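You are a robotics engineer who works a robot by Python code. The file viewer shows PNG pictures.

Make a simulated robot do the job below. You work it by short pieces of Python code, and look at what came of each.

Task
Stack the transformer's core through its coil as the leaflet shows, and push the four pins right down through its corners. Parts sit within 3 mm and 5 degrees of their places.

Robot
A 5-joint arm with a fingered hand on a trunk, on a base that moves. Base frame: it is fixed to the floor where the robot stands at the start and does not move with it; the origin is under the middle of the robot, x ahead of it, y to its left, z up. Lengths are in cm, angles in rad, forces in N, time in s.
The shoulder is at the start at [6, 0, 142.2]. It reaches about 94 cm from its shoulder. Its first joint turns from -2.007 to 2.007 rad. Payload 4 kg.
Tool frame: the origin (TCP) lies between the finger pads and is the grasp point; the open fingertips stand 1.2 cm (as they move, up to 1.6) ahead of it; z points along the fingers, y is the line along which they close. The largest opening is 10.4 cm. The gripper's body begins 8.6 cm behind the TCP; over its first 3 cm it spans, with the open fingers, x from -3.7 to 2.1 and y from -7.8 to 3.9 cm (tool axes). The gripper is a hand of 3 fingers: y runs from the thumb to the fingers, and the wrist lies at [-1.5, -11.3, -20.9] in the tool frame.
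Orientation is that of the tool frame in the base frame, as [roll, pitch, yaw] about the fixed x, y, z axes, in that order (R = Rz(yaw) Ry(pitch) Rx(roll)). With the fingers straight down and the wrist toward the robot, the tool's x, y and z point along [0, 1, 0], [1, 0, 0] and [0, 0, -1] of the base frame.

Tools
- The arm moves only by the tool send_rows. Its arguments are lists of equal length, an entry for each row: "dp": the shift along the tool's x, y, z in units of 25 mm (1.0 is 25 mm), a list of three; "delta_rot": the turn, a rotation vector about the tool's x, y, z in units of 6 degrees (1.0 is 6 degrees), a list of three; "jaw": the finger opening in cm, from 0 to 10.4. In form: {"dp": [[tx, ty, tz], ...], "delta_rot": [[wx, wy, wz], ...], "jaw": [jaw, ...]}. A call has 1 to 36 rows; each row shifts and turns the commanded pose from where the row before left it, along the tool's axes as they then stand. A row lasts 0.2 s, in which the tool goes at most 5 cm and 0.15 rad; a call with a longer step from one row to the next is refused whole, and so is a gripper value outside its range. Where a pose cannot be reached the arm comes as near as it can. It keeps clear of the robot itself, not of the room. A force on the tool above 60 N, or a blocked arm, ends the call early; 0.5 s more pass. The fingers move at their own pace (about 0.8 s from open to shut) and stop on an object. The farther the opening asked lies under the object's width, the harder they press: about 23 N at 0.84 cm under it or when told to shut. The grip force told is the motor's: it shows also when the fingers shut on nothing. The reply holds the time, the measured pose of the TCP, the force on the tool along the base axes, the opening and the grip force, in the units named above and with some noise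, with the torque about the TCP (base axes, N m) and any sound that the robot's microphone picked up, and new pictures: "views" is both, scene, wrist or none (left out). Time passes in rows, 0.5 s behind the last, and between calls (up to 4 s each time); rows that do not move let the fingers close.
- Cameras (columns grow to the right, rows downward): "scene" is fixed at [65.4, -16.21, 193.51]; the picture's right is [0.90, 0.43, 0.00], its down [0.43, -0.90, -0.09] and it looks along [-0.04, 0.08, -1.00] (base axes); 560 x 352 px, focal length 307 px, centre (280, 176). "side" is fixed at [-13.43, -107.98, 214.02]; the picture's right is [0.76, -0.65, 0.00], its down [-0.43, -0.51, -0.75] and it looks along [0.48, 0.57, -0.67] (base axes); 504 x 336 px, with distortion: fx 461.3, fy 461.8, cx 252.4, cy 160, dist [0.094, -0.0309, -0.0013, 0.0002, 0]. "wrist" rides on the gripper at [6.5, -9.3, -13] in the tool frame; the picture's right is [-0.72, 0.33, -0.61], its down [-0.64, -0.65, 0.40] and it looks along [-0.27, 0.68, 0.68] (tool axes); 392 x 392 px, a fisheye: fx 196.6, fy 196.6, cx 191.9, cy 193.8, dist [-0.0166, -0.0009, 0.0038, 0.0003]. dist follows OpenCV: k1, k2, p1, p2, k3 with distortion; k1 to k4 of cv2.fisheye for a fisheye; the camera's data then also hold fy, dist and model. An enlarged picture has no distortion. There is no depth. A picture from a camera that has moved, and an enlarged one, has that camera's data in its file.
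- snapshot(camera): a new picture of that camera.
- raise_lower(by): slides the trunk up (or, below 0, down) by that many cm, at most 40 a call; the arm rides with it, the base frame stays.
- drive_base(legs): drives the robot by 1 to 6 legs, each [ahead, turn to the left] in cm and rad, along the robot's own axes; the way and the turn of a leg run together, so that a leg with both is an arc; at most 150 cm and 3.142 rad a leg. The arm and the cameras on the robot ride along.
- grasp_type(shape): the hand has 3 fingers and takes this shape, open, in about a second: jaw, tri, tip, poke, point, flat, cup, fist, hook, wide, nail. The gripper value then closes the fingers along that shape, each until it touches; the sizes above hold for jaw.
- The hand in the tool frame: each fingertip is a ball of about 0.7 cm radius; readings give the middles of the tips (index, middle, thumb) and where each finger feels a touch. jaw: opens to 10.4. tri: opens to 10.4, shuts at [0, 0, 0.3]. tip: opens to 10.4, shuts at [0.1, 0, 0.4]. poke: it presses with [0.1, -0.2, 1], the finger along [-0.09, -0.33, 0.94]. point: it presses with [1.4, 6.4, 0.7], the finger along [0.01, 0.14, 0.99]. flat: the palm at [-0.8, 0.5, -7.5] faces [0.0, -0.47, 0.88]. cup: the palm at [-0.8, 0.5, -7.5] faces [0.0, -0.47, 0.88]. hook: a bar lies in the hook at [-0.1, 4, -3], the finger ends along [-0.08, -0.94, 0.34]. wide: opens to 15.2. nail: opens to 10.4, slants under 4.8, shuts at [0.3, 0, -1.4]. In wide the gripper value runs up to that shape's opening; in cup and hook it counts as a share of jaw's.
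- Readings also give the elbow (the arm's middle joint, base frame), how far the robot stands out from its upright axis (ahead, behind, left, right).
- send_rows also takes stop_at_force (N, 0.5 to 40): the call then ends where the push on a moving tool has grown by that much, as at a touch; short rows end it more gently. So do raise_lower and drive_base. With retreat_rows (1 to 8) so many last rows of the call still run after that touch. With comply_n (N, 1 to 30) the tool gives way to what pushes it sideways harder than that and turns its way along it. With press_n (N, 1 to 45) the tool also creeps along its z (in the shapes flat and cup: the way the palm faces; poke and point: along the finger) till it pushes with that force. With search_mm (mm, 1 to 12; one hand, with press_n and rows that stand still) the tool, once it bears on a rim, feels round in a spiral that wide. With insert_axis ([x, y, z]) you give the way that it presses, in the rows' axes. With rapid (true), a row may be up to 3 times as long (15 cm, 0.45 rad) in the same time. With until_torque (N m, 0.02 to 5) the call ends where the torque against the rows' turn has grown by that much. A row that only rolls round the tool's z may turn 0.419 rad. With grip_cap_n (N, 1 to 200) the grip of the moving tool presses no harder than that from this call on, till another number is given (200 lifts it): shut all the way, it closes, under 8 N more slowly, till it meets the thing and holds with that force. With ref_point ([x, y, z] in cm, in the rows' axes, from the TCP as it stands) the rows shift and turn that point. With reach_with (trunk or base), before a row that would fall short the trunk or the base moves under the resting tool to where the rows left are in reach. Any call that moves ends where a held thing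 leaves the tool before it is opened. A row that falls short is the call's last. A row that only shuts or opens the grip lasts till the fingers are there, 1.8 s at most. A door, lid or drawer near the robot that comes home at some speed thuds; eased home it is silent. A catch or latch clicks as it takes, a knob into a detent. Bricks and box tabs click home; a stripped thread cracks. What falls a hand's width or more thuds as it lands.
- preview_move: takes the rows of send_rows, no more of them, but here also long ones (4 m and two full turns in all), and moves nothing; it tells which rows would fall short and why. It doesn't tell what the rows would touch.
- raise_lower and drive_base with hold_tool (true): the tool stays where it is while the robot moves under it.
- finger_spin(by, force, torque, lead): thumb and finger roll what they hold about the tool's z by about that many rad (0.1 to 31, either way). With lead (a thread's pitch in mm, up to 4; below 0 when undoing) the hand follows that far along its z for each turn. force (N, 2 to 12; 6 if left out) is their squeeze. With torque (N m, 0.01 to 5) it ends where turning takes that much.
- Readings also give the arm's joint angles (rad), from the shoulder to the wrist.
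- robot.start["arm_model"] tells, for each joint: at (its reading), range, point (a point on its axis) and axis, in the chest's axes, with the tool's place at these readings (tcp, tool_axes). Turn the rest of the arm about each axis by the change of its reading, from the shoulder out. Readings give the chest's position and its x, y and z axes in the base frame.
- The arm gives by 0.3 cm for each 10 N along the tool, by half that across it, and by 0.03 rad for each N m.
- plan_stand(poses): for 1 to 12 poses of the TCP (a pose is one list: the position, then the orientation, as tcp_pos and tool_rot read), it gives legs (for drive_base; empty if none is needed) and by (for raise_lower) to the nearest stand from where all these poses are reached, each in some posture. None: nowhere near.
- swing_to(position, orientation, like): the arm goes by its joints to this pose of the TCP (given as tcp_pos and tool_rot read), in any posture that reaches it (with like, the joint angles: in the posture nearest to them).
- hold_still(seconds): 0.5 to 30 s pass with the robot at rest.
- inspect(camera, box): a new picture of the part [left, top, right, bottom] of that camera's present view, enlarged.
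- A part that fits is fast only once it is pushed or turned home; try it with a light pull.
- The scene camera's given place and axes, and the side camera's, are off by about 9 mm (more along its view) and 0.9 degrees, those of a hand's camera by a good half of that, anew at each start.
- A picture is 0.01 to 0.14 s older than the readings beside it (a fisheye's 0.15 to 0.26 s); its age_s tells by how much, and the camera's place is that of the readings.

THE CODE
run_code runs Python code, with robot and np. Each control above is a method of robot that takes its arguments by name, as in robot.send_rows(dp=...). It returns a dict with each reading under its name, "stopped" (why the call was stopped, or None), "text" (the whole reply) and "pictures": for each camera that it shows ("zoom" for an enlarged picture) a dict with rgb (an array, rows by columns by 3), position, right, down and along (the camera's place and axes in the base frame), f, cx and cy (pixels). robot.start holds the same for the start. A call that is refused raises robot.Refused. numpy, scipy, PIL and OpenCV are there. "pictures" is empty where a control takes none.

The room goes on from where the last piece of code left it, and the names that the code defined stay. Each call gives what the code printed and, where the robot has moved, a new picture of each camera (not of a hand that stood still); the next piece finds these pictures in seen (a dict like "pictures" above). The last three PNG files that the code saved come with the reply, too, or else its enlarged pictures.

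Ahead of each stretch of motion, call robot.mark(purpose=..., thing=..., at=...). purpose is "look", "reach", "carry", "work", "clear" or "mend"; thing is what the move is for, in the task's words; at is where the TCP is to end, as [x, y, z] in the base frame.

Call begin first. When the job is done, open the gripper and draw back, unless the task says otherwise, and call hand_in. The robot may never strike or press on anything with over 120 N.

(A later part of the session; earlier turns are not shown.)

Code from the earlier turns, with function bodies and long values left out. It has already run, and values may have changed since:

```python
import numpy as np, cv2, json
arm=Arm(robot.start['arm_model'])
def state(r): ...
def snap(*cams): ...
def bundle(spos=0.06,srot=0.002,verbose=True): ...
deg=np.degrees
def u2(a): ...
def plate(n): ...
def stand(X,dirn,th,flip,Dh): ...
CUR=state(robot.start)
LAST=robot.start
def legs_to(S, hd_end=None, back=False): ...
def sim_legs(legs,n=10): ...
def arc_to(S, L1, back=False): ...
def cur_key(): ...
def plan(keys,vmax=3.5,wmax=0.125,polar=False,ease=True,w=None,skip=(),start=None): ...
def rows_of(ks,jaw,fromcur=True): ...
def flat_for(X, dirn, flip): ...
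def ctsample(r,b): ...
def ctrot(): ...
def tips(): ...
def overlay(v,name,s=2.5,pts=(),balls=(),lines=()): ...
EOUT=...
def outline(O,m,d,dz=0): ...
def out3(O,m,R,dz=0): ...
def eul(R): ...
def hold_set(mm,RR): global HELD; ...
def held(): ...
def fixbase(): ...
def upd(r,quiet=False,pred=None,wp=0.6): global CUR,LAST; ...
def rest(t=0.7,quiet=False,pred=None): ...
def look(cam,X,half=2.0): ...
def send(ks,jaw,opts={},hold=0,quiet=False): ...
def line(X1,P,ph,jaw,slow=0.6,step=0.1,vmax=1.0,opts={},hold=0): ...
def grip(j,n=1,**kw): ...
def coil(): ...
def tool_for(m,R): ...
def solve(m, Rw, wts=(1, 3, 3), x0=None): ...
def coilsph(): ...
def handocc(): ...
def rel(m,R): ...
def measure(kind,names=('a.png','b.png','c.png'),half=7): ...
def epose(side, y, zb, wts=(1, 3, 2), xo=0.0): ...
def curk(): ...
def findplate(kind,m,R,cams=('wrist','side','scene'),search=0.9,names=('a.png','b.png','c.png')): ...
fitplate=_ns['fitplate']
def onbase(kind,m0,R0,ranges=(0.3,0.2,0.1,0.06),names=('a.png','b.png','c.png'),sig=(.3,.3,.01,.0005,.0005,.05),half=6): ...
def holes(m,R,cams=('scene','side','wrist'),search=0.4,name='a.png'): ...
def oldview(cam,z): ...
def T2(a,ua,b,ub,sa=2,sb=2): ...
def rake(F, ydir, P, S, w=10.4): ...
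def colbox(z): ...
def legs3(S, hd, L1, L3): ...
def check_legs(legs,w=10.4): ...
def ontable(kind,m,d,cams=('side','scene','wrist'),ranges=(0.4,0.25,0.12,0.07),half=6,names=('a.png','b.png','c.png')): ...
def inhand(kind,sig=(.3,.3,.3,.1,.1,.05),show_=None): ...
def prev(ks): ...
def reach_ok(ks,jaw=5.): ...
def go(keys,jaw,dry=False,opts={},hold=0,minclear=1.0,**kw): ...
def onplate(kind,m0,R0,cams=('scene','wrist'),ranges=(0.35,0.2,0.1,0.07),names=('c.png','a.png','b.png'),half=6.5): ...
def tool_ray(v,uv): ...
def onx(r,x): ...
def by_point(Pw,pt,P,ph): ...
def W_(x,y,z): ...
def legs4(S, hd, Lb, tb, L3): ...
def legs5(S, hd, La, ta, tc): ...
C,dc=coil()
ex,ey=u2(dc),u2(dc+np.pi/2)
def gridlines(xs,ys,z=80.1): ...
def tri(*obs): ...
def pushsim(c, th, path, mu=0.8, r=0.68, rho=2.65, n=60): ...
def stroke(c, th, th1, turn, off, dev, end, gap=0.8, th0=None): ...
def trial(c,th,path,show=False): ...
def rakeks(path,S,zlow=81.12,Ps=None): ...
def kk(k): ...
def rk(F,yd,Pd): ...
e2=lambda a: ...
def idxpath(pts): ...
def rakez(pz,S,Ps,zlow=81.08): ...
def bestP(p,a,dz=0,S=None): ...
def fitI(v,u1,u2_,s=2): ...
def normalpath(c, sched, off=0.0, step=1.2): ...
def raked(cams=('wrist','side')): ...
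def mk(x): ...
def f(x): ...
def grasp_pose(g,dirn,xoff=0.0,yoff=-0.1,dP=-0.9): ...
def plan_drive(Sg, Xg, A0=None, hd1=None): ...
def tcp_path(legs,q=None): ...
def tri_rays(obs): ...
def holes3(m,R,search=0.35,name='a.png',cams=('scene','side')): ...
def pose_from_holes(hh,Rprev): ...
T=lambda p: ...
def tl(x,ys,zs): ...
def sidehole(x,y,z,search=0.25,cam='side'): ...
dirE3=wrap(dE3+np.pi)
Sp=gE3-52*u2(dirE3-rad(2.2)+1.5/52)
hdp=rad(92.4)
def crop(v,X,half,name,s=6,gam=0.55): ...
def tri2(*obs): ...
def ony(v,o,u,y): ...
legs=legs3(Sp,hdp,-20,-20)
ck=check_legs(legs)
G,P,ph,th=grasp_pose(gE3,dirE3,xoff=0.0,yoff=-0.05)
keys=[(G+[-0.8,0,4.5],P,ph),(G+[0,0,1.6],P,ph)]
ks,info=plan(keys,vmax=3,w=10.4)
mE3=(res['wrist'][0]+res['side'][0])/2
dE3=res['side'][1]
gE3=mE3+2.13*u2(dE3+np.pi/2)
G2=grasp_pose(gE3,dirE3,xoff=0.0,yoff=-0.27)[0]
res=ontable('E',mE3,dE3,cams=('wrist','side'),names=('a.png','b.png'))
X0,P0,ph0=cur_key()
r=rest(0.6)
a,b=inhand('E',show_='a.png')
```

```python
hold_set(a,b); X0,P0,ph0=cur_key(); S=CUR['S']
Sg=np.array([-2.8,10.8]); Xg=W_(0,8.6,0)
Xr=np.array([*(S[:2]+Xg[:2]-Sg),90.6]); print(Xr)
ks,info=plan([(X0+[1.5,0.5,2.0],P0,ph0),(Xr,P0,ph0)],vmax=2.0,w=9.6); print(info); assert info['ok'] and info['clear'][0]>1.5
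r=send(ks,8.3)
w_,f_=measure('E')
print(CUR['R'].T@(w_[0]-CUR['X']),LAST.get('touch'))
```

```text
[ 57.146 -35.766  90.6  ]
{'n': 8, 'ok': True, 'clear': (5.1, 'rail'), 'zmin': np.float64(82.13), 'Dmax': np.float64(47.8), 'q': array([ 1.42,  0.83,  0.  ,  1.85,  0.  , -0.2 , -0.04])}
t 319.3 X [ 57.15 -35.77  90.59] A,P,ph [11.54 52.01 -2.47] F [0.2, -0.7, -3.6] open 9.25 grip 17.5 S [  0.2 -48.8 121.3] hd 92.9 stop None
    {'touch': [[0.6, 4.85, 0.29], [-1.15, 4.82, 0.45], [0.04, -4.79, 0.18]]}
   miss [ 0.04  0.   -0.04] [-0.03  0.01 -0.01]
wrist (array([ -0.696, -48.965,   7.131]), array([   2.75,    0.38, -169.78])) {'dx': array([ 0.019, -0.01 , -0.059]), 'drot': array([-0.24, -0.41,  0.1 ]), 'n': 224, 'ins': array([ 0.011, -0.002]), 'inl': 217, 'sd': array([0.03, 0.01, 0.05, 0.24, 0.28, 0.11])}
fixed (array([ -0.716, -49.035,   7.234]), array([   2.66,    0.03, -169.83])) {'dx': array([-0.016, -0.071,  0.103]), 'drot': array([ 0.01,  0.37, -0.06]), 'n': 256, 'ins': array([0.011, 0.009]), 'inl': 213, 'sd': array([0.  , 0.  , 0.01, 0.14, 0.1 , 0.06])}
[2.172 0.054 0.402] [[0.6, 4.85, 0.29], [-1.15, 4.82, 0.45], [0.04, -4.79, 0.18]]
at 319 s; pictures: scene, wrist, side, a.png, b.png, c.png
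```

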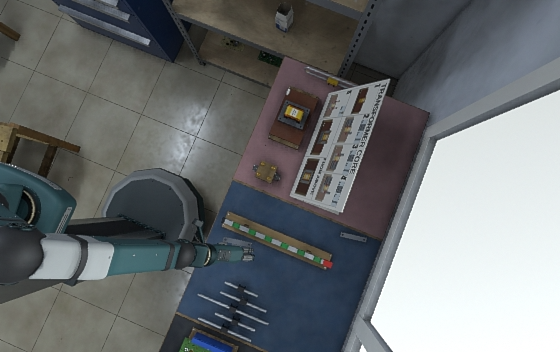

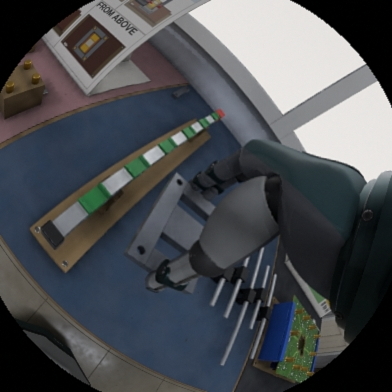

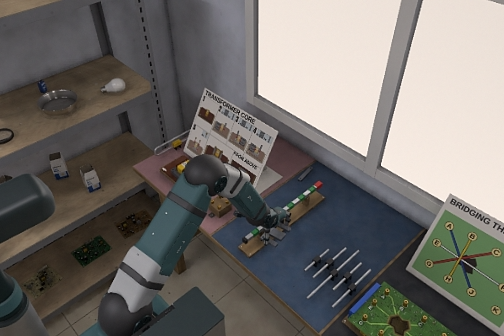

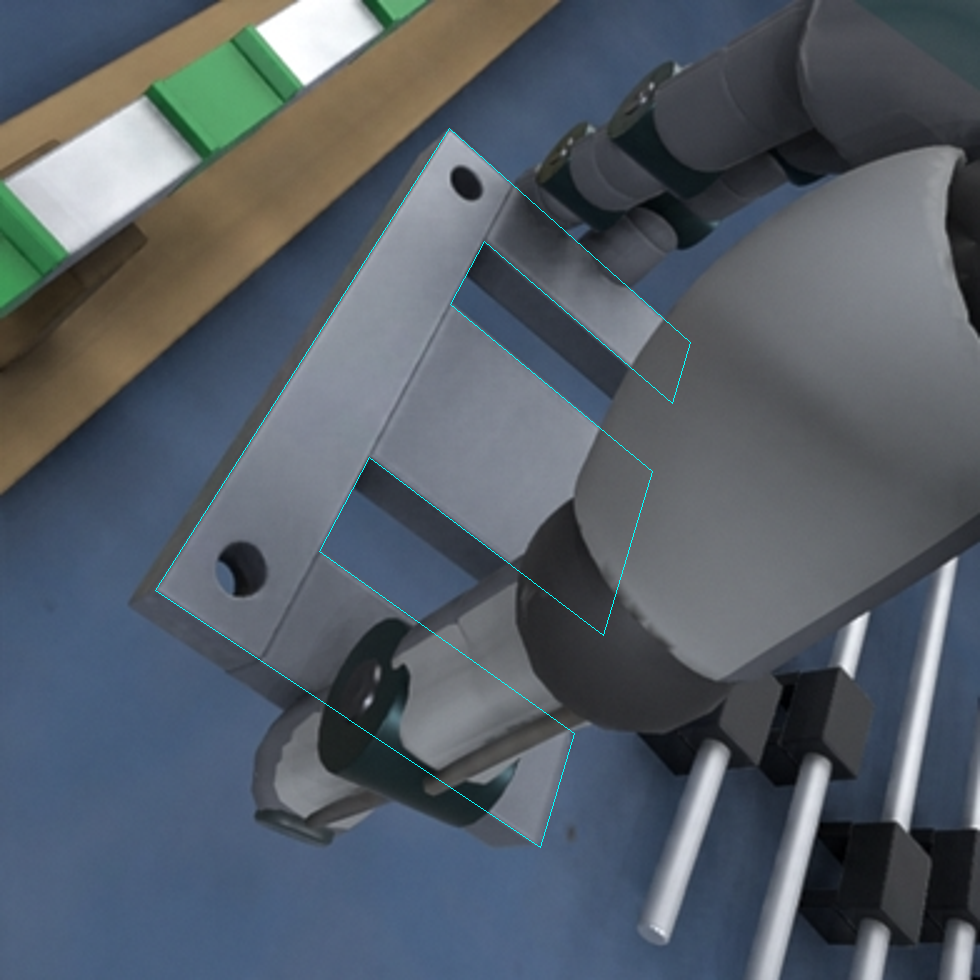

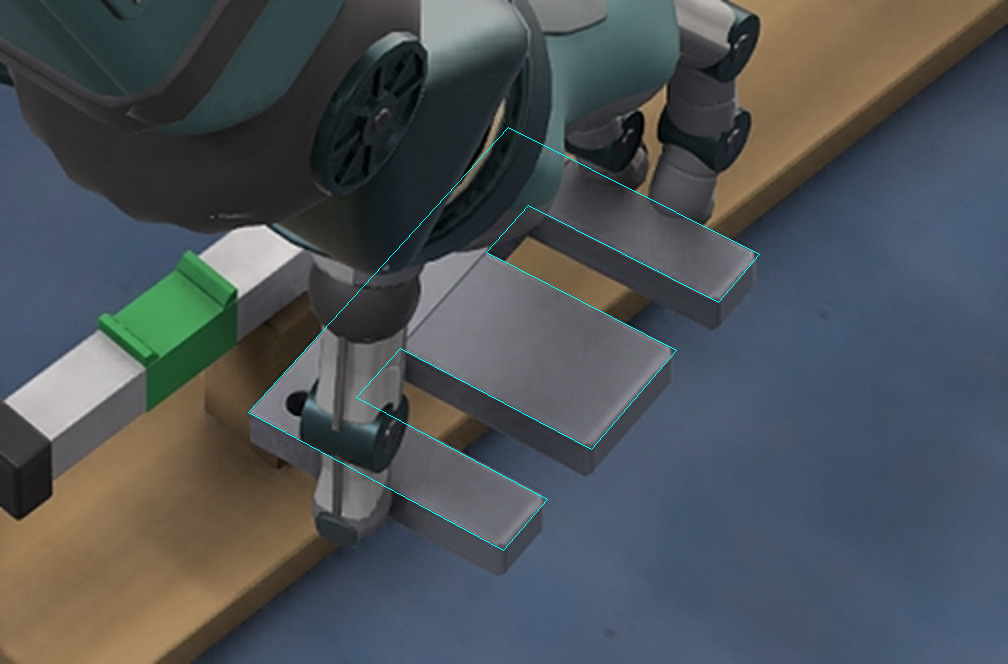

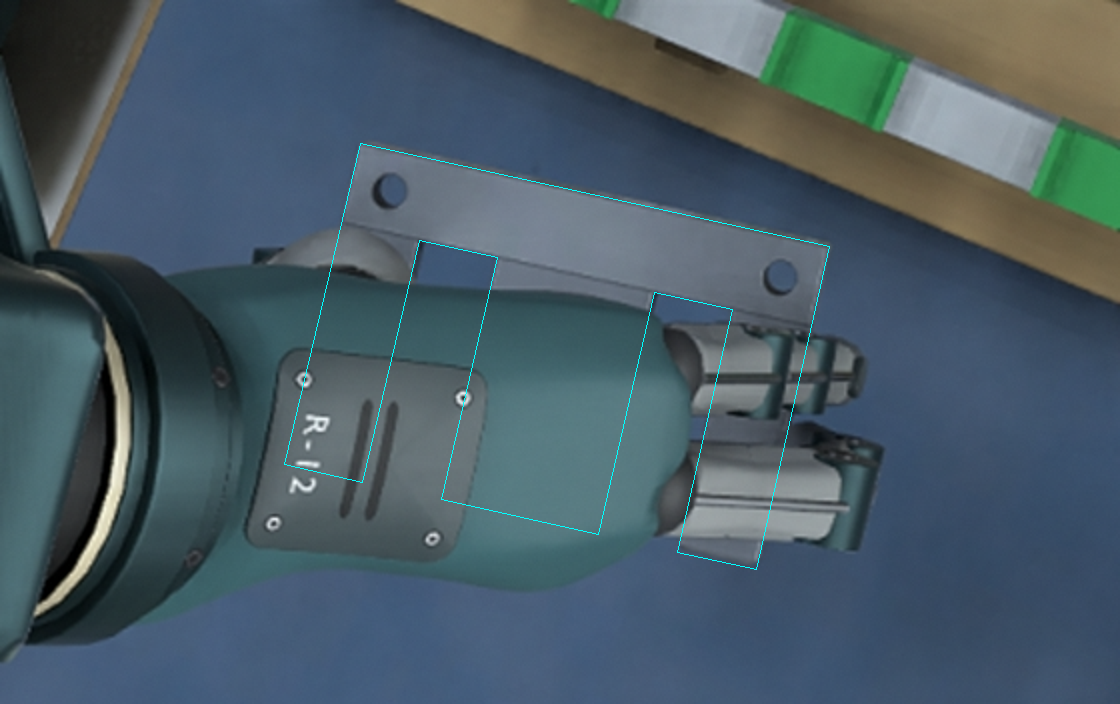

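```python
hold_set(*f_)
legs=[[59.7,0.0]]; ck=check_legs(legs,9.6); print(ck); assert ck['arm'][0]>2
r=upd(robot.drive_base(legs=legs))
w_,f_=measure('E')
```

```text
{'arm': (3.0, 'rail'), 'shelf': 8.7, 'col': 31.4, 'leg': 27.6, 'S': array([ -2.86,  10.79, 121.32]), 'hd': 92.9, 'tcp': array([54.2, 23.7, 90.7])}
t 322.7 X [54.93 22.43 90.56] A,P,ph [10.55 52.11 -2.58] F [-0.6, 0.1, -3.3] open 9.25 grip 18.2 S [ -2.3  10.3 121.3] hd 92.0 stop None
    {'touch': [[0.62, 4.78, 0.28], [-1.12, 4.8, 0.42], [-0.02, -4.79, 0.1]]}
wrist (array([0.431, 9.24 , 7.045]), array([   3.33,    0.47, -170.52])) {'dx': array([ 0.039,  0.04 , -0.152]), 'drot': array([-0.48, -0.66,  0.22]), 'n': 218, 'ins': array([ 0.009, -0.001]), 'inl': 204, 'sd': array([0.03, 0.01, 0.05, 0.26, 0.31, 0.12])}
fixed (array([0.333, 9.27 , 7.149]), array([   3.28,   -0.1 , -170.68])) {'dx': array([-0.1  ,  0.025,  0.104]), 'drot': array([-0.07,  0.57, -0.16]), 'n': 292, 'ins': array([-0.006, -0.012]), 'inl': 261, 'sd': array([0.01, 0.01, 0.01, 0.12, 0.09, 0.08])}
at 323 s; pictures: scene, wrist, side, a.png, b.png, c.png
```

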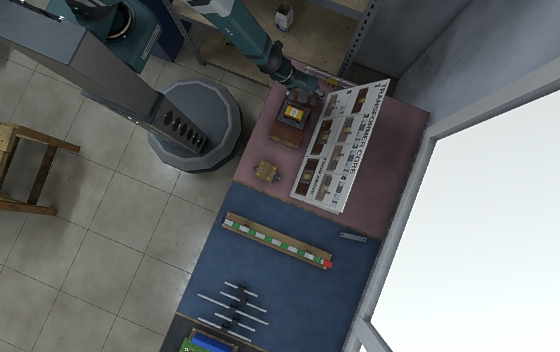

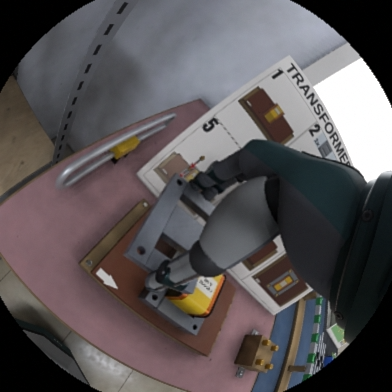

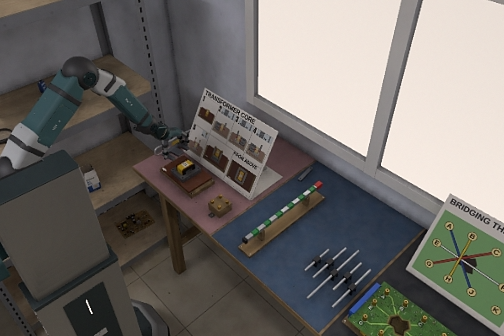

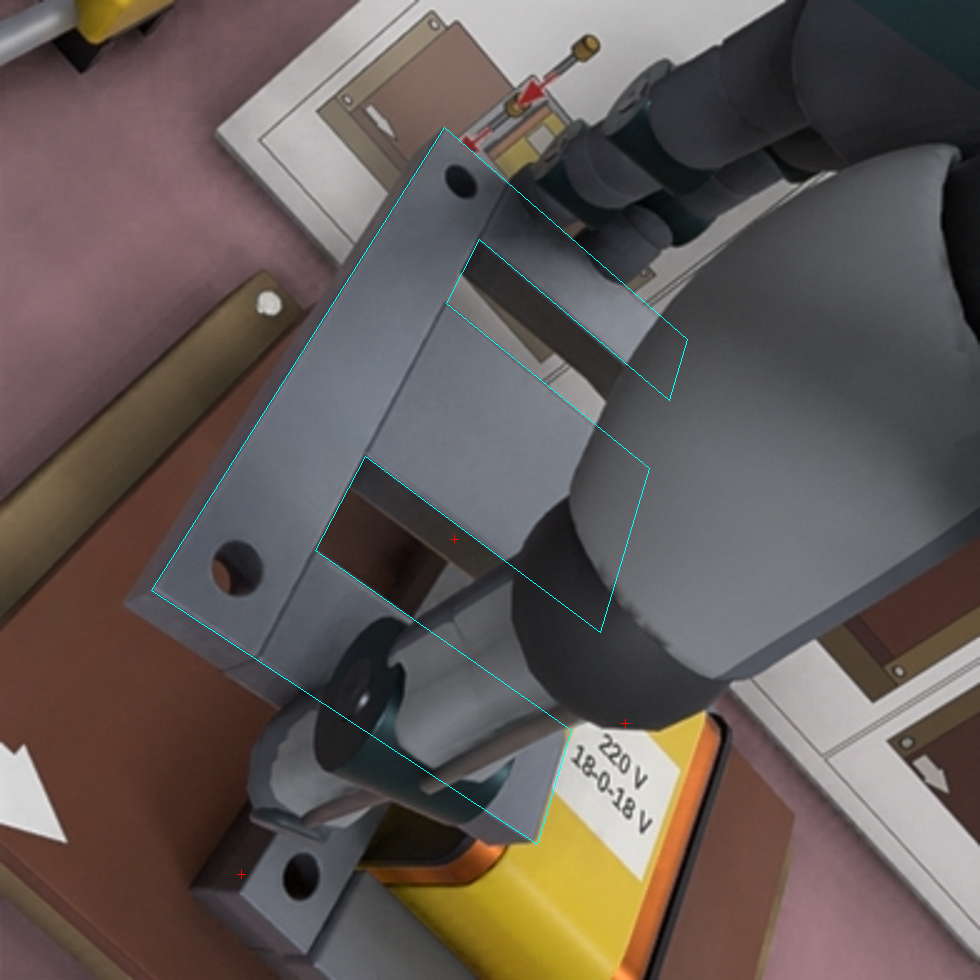

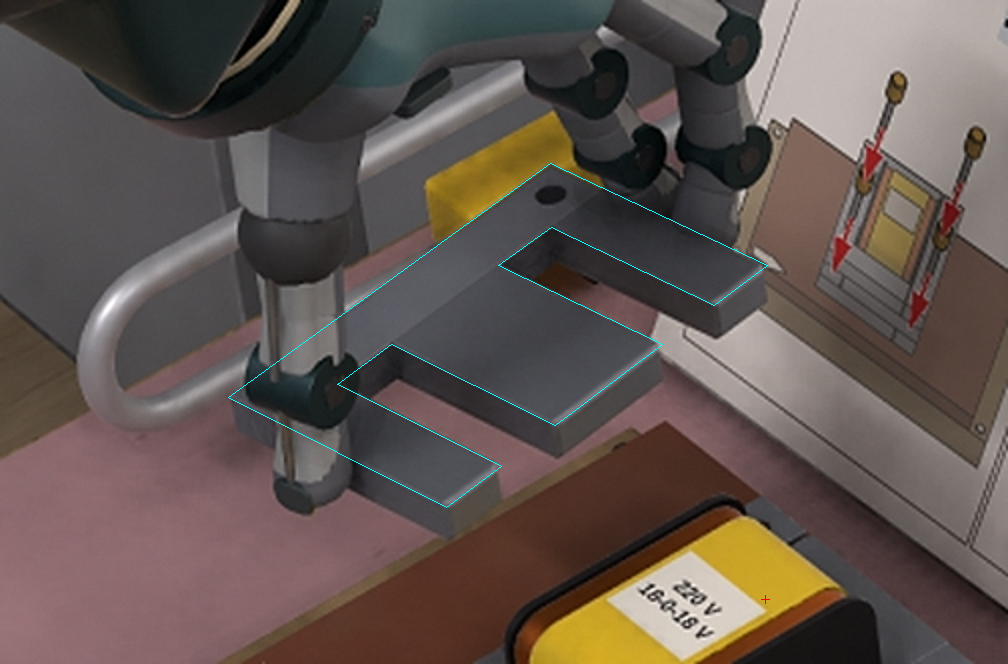

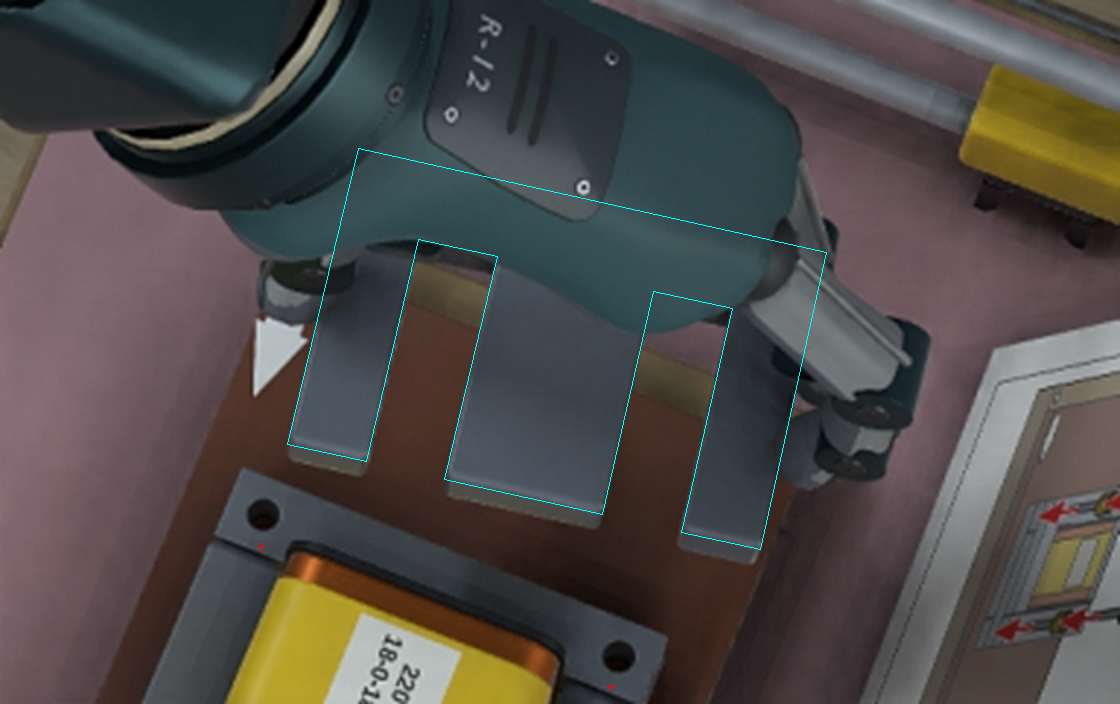

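```python
hold_set(*f_)
seq=[(9.25,5.3),(9.1,4.2),(8.9,3.2),(8.6,2.55),(8.35,2.25)]
ks=[epose(1,y,z) for y,z in seq]
# blend the turn in over the first rows
X0,P0,ph0=cur_key()
for i,fr in enumerate((0.25,0.55,0.85)):
    k=ks[i]; ks[i]=arm.ik(k['X'],P0+(k['P']-P0)*fr,ph0+(k['ph']-ph0)*fr,CUR['S'],CUR['hd'])
print([round(float(deg(k['ph'])),1) for k in ks],[(y,epose(1,y,2.1)['err'].tolist()) for y in (8.3,7,6,5,4,3.2)])
assert all(k['ok'] for k in ks)
r=send([curk()]+ks,8.3)
w_,f_=measure('E')
```

```text
[0.0, 3.1, 6.0, 7.2, 6.9] [(8.3, [-2.54, -0.03, 0.47]), (7, [-1.71, -0.02, 0.31]), (6, [-1.07, -0.01, 0.19]), (5, [-0.43, -0.0, 0.08]), (4, [0.21, 0.0, -0.04]), (3.2, [0.72, 0.0, -0.13])]
t 324.0 X [54.26 21.42 86.68] A,P,ph [ 9.16 51.88  6.93] F [0.6, 0.1, -3.3] open 9.27 grip 17.6 S [ -2.4  10.3 121.3] hd 92.0 stop None
    {'touch': [[0.58, 4.68, 0.2], [-1.13, 4.64, 0.44], [-0.06, -4.97, 0.06]]}
   miss [-0.06  0.04 -0.04] [ 0.    0.03 -0.03]
wrist (array([0.014, 8.317, 3.328]), array([  -1.76,    0.44, -179.57])) {'dx': array([ 0.073, -0.037, -0.166]), 'drot': array([-0.78, -0.54, -0.01]), 'n': 211, 'ins': array([0.006, 0.   ]), 'inl': 204, 'sd': array([0.03, 0.01, 0.06, 0.25, 0.34, 0.1 ])}
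fixed (array([-0.062,  8.386,  3.438]), array([  -1.73,   -0.14, -179.76])) {'dx': array([-0.08 ,  0.065,  0.11 ]), 'drot': array([-0.07,  0.58, -0.19]), 'n': 250, 'ins': array([-0.009, -0.011]), 'inl': 225, 'sd': array([0.01, 0.02, 0.01, 0.14, 0.09, 0.08])}
at 324 s; pictures: scene, wrist, side, a.png, b.png, c.png
```

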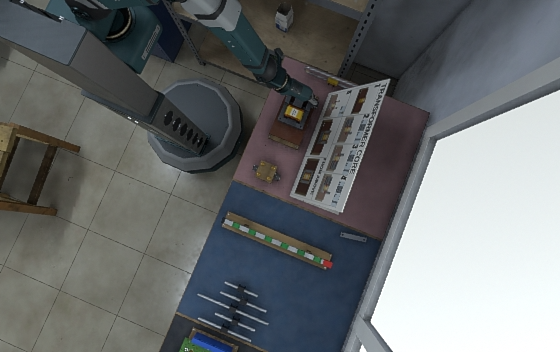

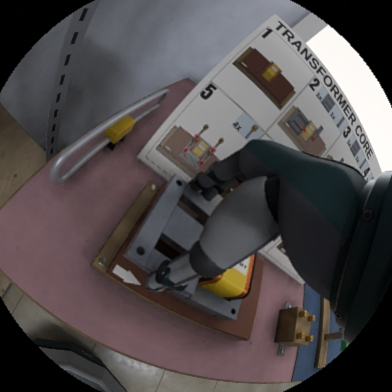

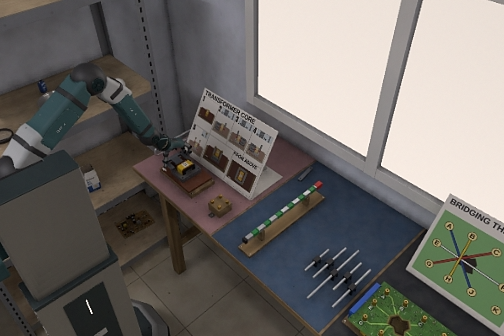

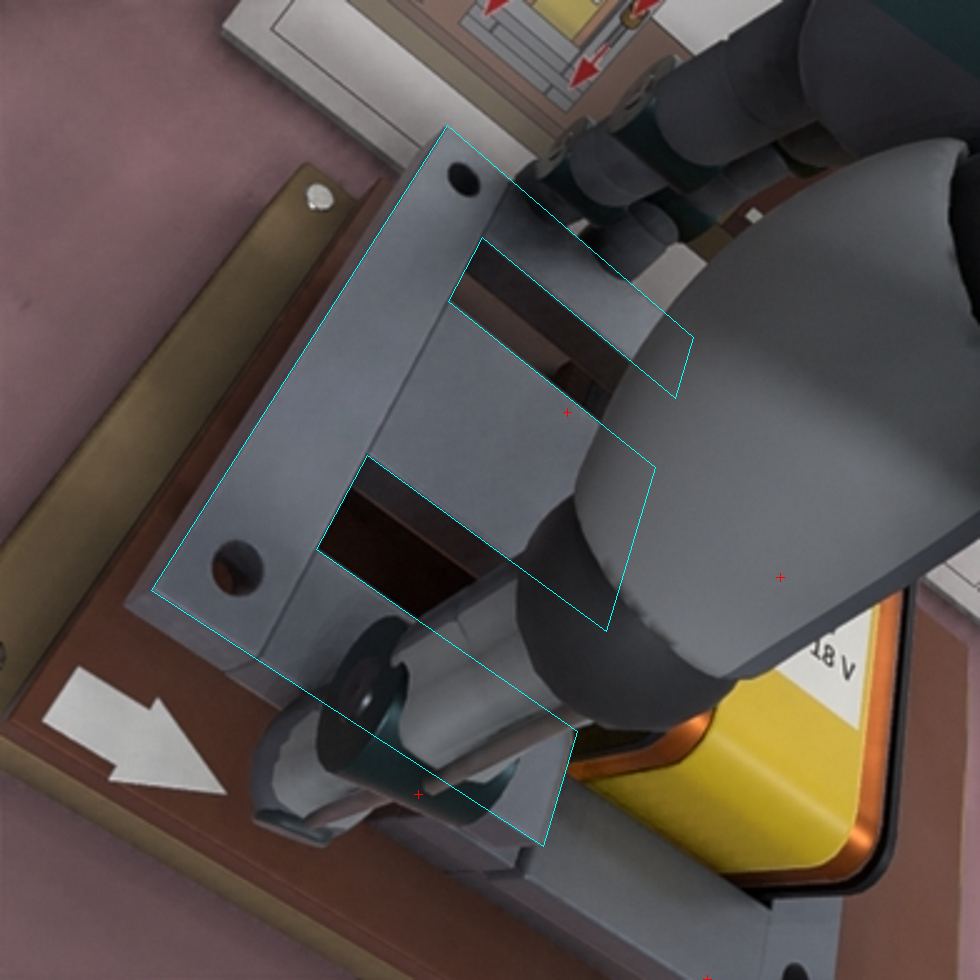

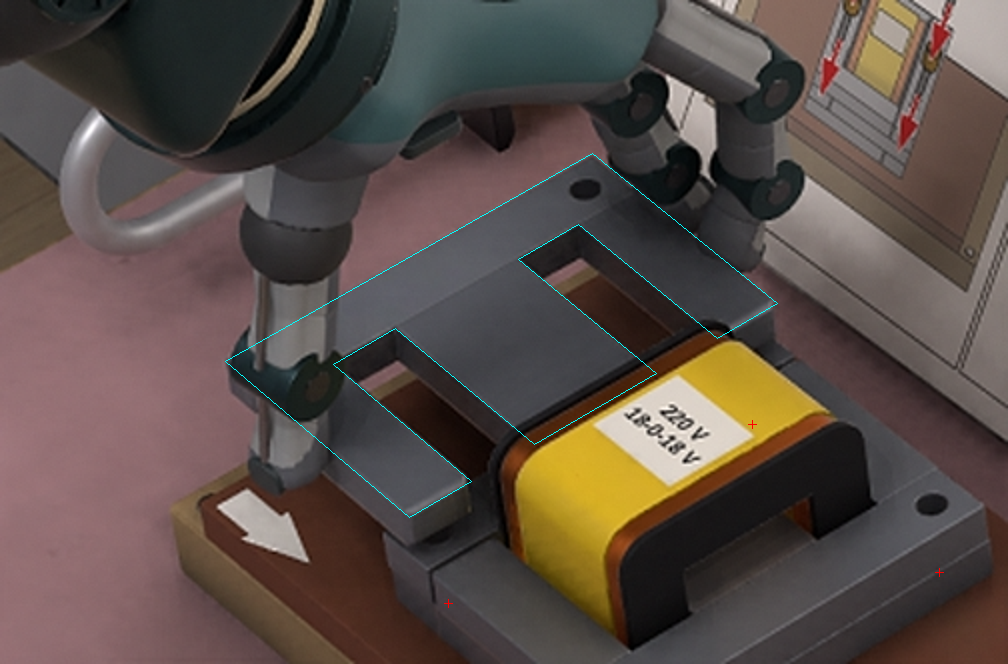

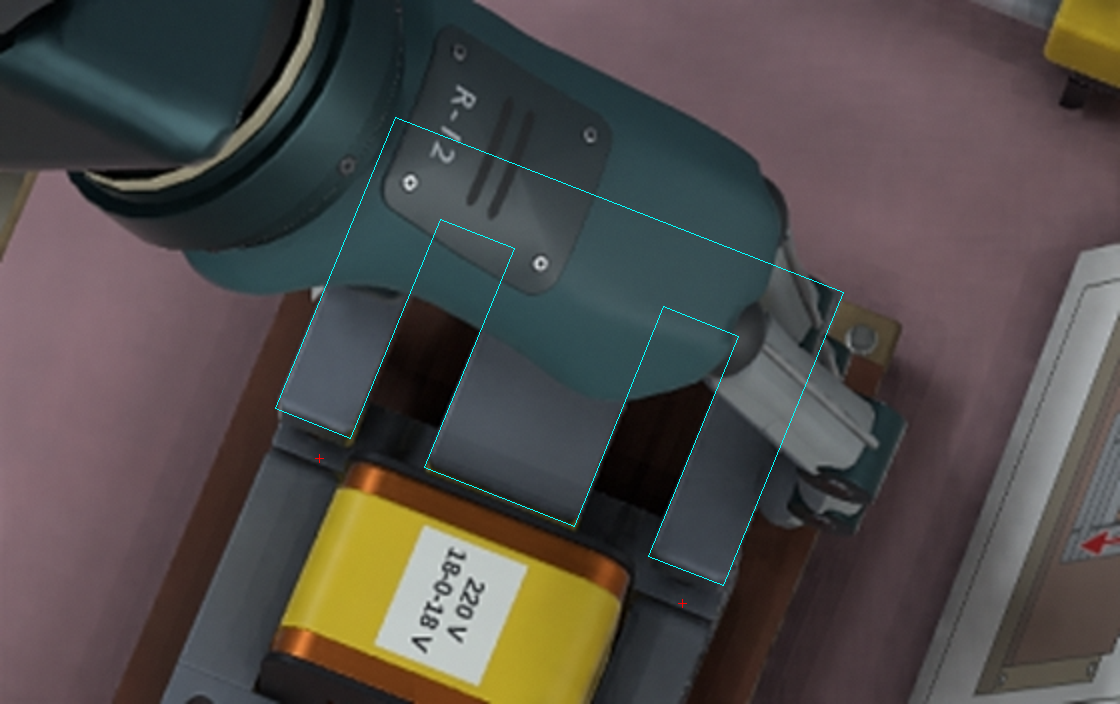

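```python
hold_set(*f_)
seq=[(8.25,2.15),(8.1,2.08),(7.95,2.06),(7.8,2.06),(7.65,2.06),(7.45,2.06)]+[(y,2.06) for y in list(np.arange(7.15,3.7,-0.35))+[3.5,3.33]]
ks=[epose(1,y,z,xo=0.0) for y,z in seq]; assert all(k['ok'] for k in ks); print(len(ks),ks[-1]['err'])
robot.mark(purpose='carry',thing='E plate for layer 3',at=[float(x) for x in ks[-1]['X']])
r=send([curk()]+ks,8.3,opts=dict(stop_at_force=5))
print(rel(*held()))
snap('scene','side')
m0,R0=held()
v=look('side',m0-2.4*ey,7); overlay(v,'b.png',2,lines=[out3(EOUT,m0,R0)]); v=look('scene',m0-2.4*ey,7); overlay(v,'c.png',2,lines=[out3(EOUT,m0,R0)]); v=look('wrist',m0-2.4*ey,6.5); overlay(v,'a.png',2.5,lines=[out3(EOUT,m0,R0)])
```

```text
18 [ 1.54  0.   -0.28]
t 328.1 X [54.62 16.4  86.45] A,P,ph [ 4.46 51.92  1.64] F [-1.2, -0.8, -3.6] open 9.29 grip 18.1 S [ -2.4  10.3 121.3] hd 92.0 stop None
    {'touch': [[0.56, 4.6, 0.4], [-1.12, 4.68, 0.49], [-0.03, -4.89, 0.09]]}
   miss [0.08 0.04 0.02] [ 0.01 -0.01 -0.01]
(array([0.033, 3.338, 3.087]), array([  1.53,   0.02, 179.71]))
at 328 s; pictures: scene, wrist, side, b.png, c.png, a.png
```

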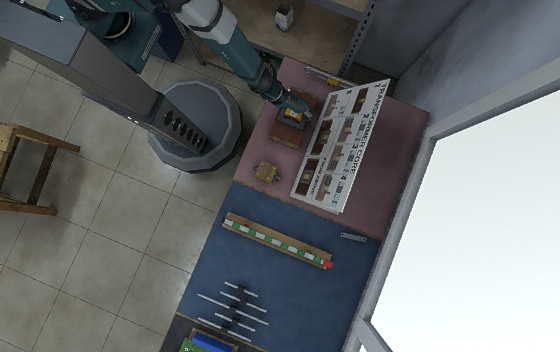

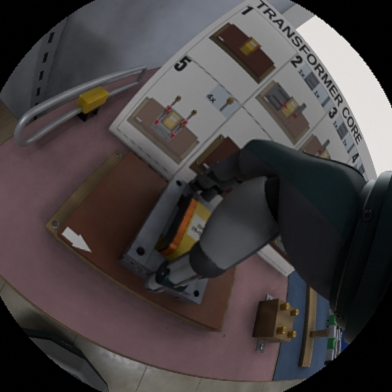

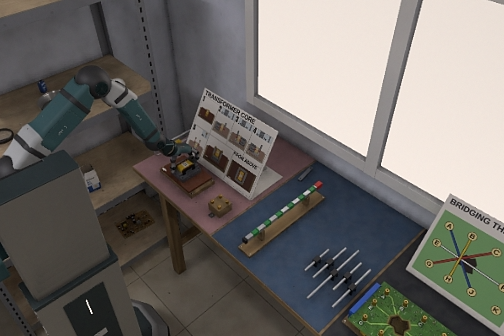

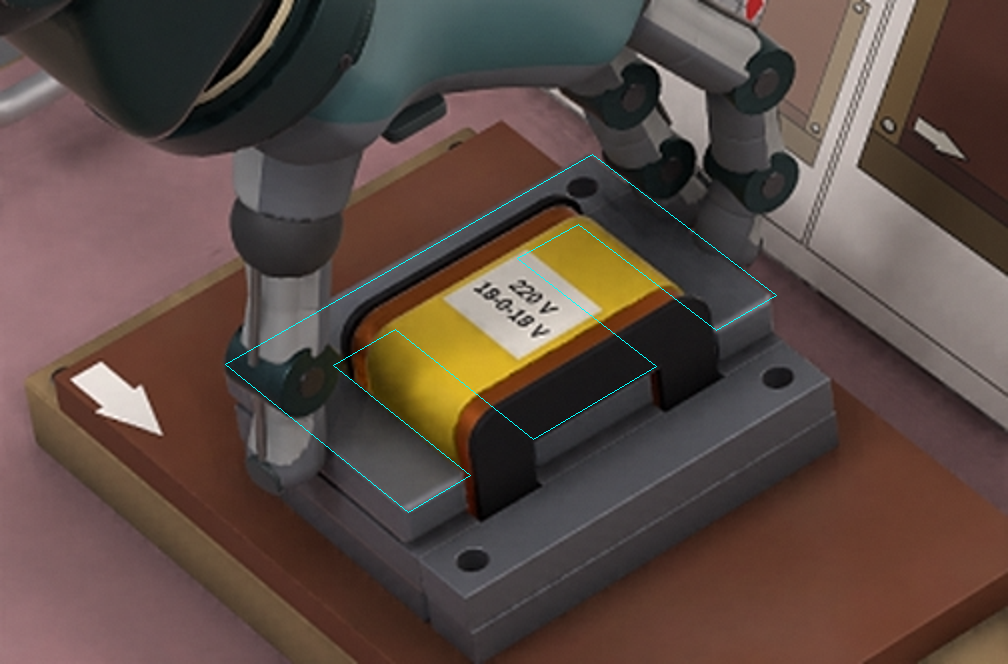

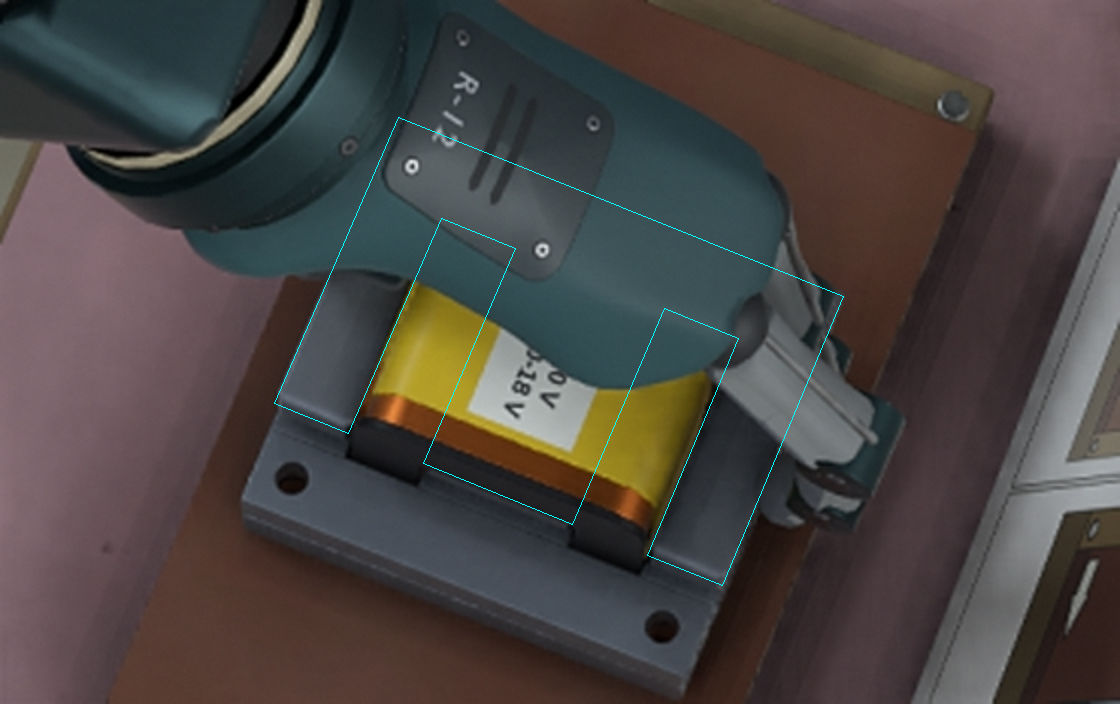

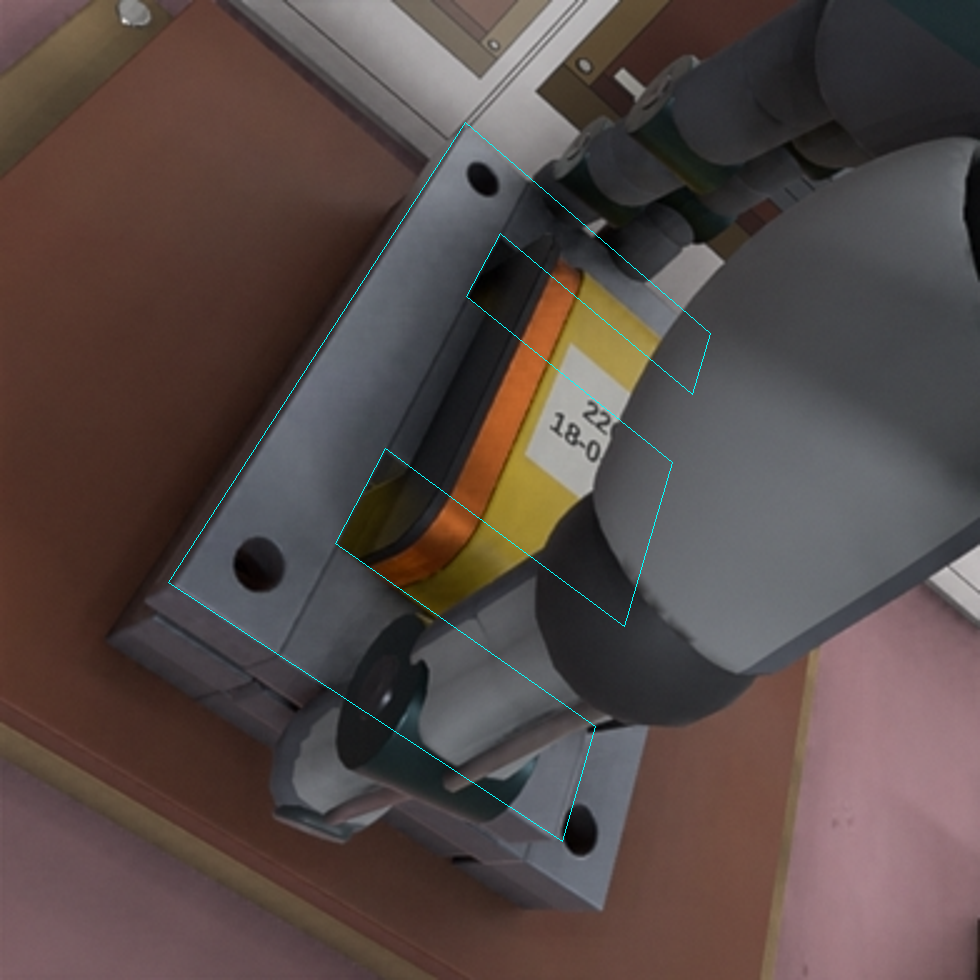

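```python
Rw=Rz(dc+np.pi)
ks=[solve(W_(0.0,y,z),Rw,(1,3,4)) for y,z in ((3.27,3.05),(3.21,3.0),(3.2,2.93))]; print(ks[-1]['err'])
r=send([curk()]+ks,8.3,hold=1,opts=dict(stop_at_force=6))
def top3():
    h=sidehole(4,3.2,3.0); a=sidehole(4,3.2,3.0,cam='wrist'); b=sidehole(-4,3.2,3.0,cam='wrist')
    hE=holes3(W_(0,-3.2,2.0),Rz(dc),name=None,cams=('scene',)); print('E3 holes by side+wrist',h,h+(b-a))
snap('scene'); top3()
```

```text
[ 1.78  0.   -0.08]
t 329.1 X [54.6  16.27 86.32] A,P,ph [ 4.34 51.9   1.3 ] F [2.3, -0.8, -0.5] open 9.29 grip 17.9 S [ -2.4  10.3 121.3] hd 92.0 stop None
    {'touch': [[0.64, 4.7, 0.26], [-1.09, 4.64, 0.41], [0.0, -4.9, 0.1]]}
   miss [0.02 0.04 0.07] [ 0.05 -0.04 -0.07]
side [3.952 3.2   3.   ] 0.058 0.37
wrist [3.919 3.198 3.   ] 0.008 0.64
wrist [-4.018  3.161  3.   ] 0.007 0.46
   -4 scene [-4.03  -3.191  2.   ] rms 0.006 con 0.52
   4 scene [ 3.968 -3.2    2.   ] rms 0.006 con 0.51
E3 holes by side+wrist [3.952 3.2   3.   ] [-3.985  3.163  3.   ]
at 329 s; pictures: scene, wrist, side, 1071_zoom.png, 1072_zoom.png, 1073_zoom.png
```

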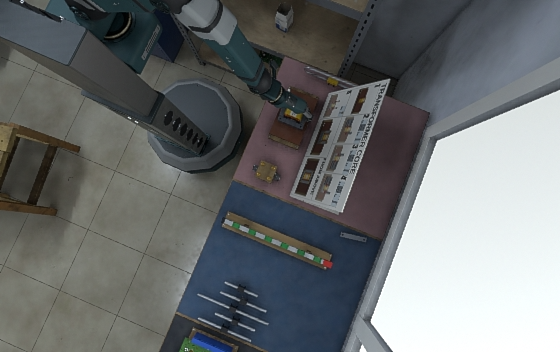

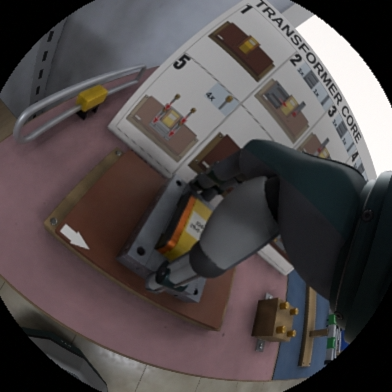

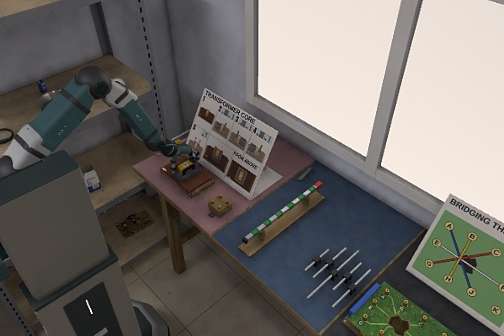

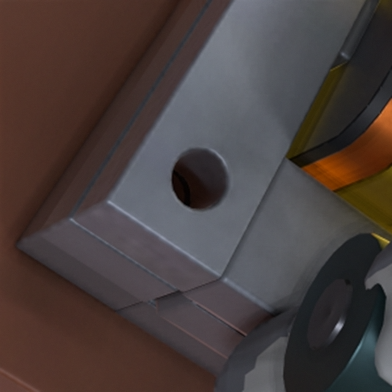

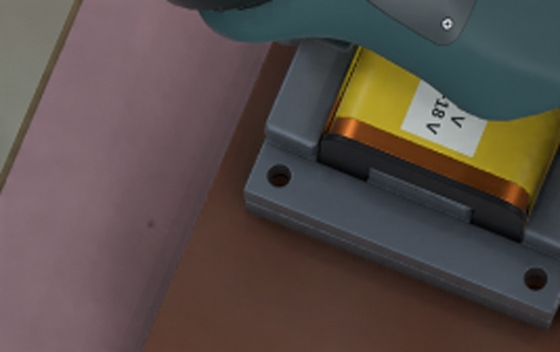

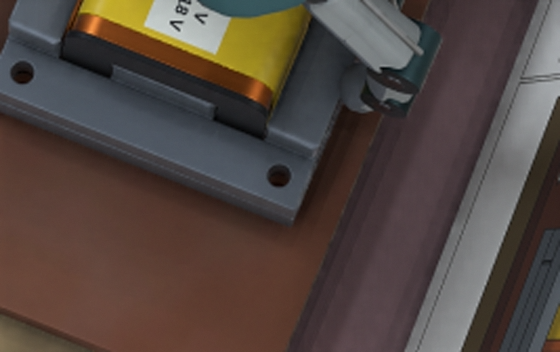

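```python
X0,P0,ph0=cur_key()
k=arm.ik(X0+0.05*ex+0.02*ey,P0,ph0,CUR['S'],CUR['hd'])
r=send([curk(),k],8.3,hold=1,quiet=True)
robot.mark(purpose='clear',thing='E plate for layer 3',at=[float(x) for x in X0+[0,0,6]])
r=grip(10.4,1)
print(LAST['fingertips'],[rel(t,np.eye(3))[0] for t in tips()])
snap('scene'); top3()
```

```text
t 331.1 X [54.62 16.28 86.34] A,P,ph [ 4.34 51.87  1.26] F [0.5, 0.1, 0.5] open 10.15 grip 0.1 S [ -2.4  10.3 121.3] hd 92.0 stop None
    {'mean force': [0.45, -0.07, -0.35]}
[[0.65, 5.46, 0.36], [-1.19, 5.78, 0.47], [-0.05, -6.01, 0.15]] [array([5.512, 1.67 , 3.096]), array([ 5.837, -0.168,  2.967]), array([-5.959,  0.951,  3.072])]
side [3.921 3.203 3.   ] 0.054 0.43
wrist [4.045 3.193 3.   ] 0.009 0.63
wrist [-3.992  3.188  3.   ] 0.007 0.49
   -4 scene [-4.03  -3.192  2.   ] rms 0.007 con 0.52
   4 scene [ 3.968 -3.201  2.   ] rms 0.007 con 0.51
E3 holes by side+wrist [3.921 3.203 3.   ] [-4.116  3.198  3.   ]
at 331 s; pictures: scene, wrist, side, 1085_zoom.png, 1086_zoom.png, 1087_zoom.png
```

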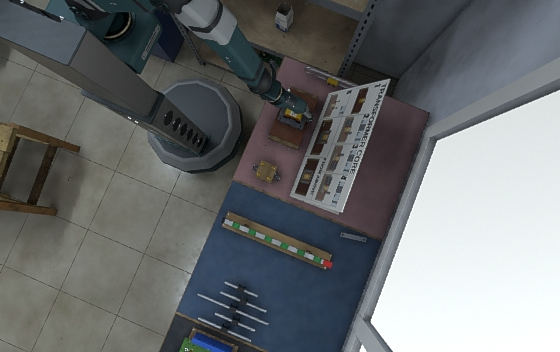

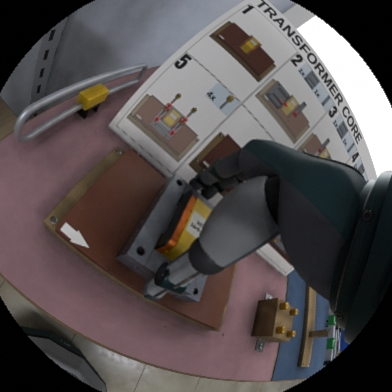

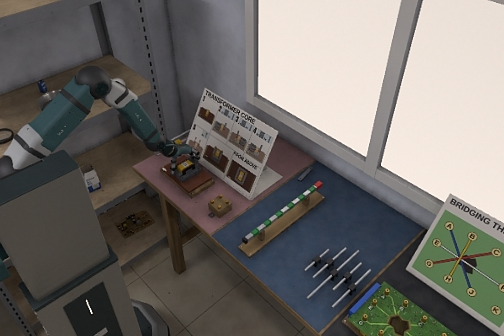

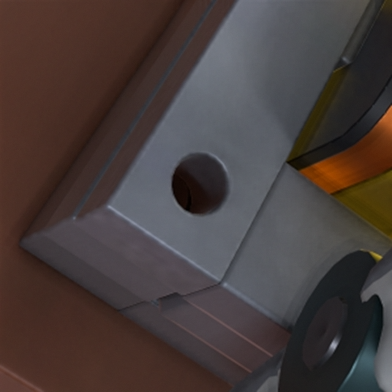

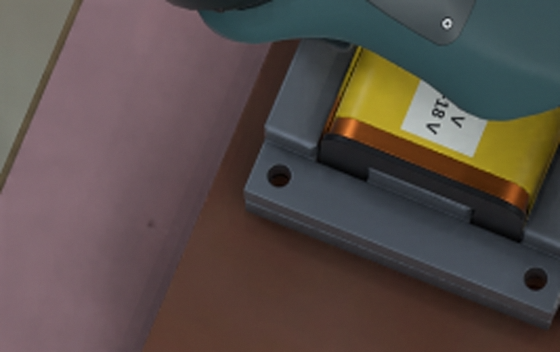

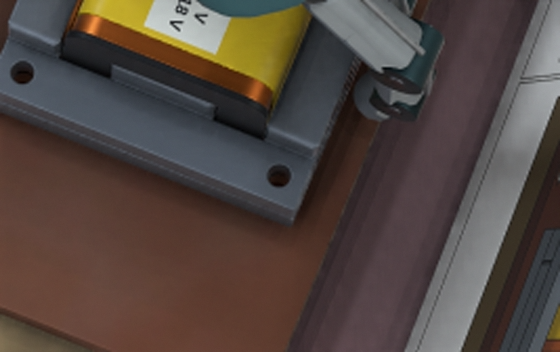

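```python
m0=W_(-0.02,3.2,3.0); cen=m0-2.4*ey
vs=look('side',cen,5); vc=look('scene',cen,5); vw=look('wrist',cen,6)
for nm,vv in (('side',[vs]),('scene',[vc]),('wrist',[vw])):
    a,b,inf=fitplate(vv,'E',m0,Rw,sig=(.2,.2,.002,.0005,.0005,.02),ranges=(0.12,0.08,0.06),occl=np.vstack([coilsph(),handocc()]) if nm!='wrist' else coilsph()); print(nm,rel(a,b),inf['n'],inf['inl'])
print(sidehole(-4.03,-3.19,2.0,cam='wrist'))
overlay(vc,'a.png',2,lines=[out3(EOUT,W_(0,3.2,3.0),Rw)]); overlay(vs,'b.png',2,lines=[out3(EOUT,W_(0,3.2,3.0),Rw)])
```

```text
side (array([-0.083,  3.194,  3.   ]), array([   0.  ,   -0.  , -179.86])) 116 109
scene (array([-0.044,  3.2  ,  3.   ]), array([  0. ,  -0. , 179.8])) 23 20
wrist (array([0.02 , 3.18 , 3.001]), array([  0.  ,   0.03, 179.94])) 170 154
wrist [-3.964 -3.289  2.   ] 0.041 0.58
[-3.964 -3.289  2.   ]
at 331 s; pictures: a.png, b.png
```

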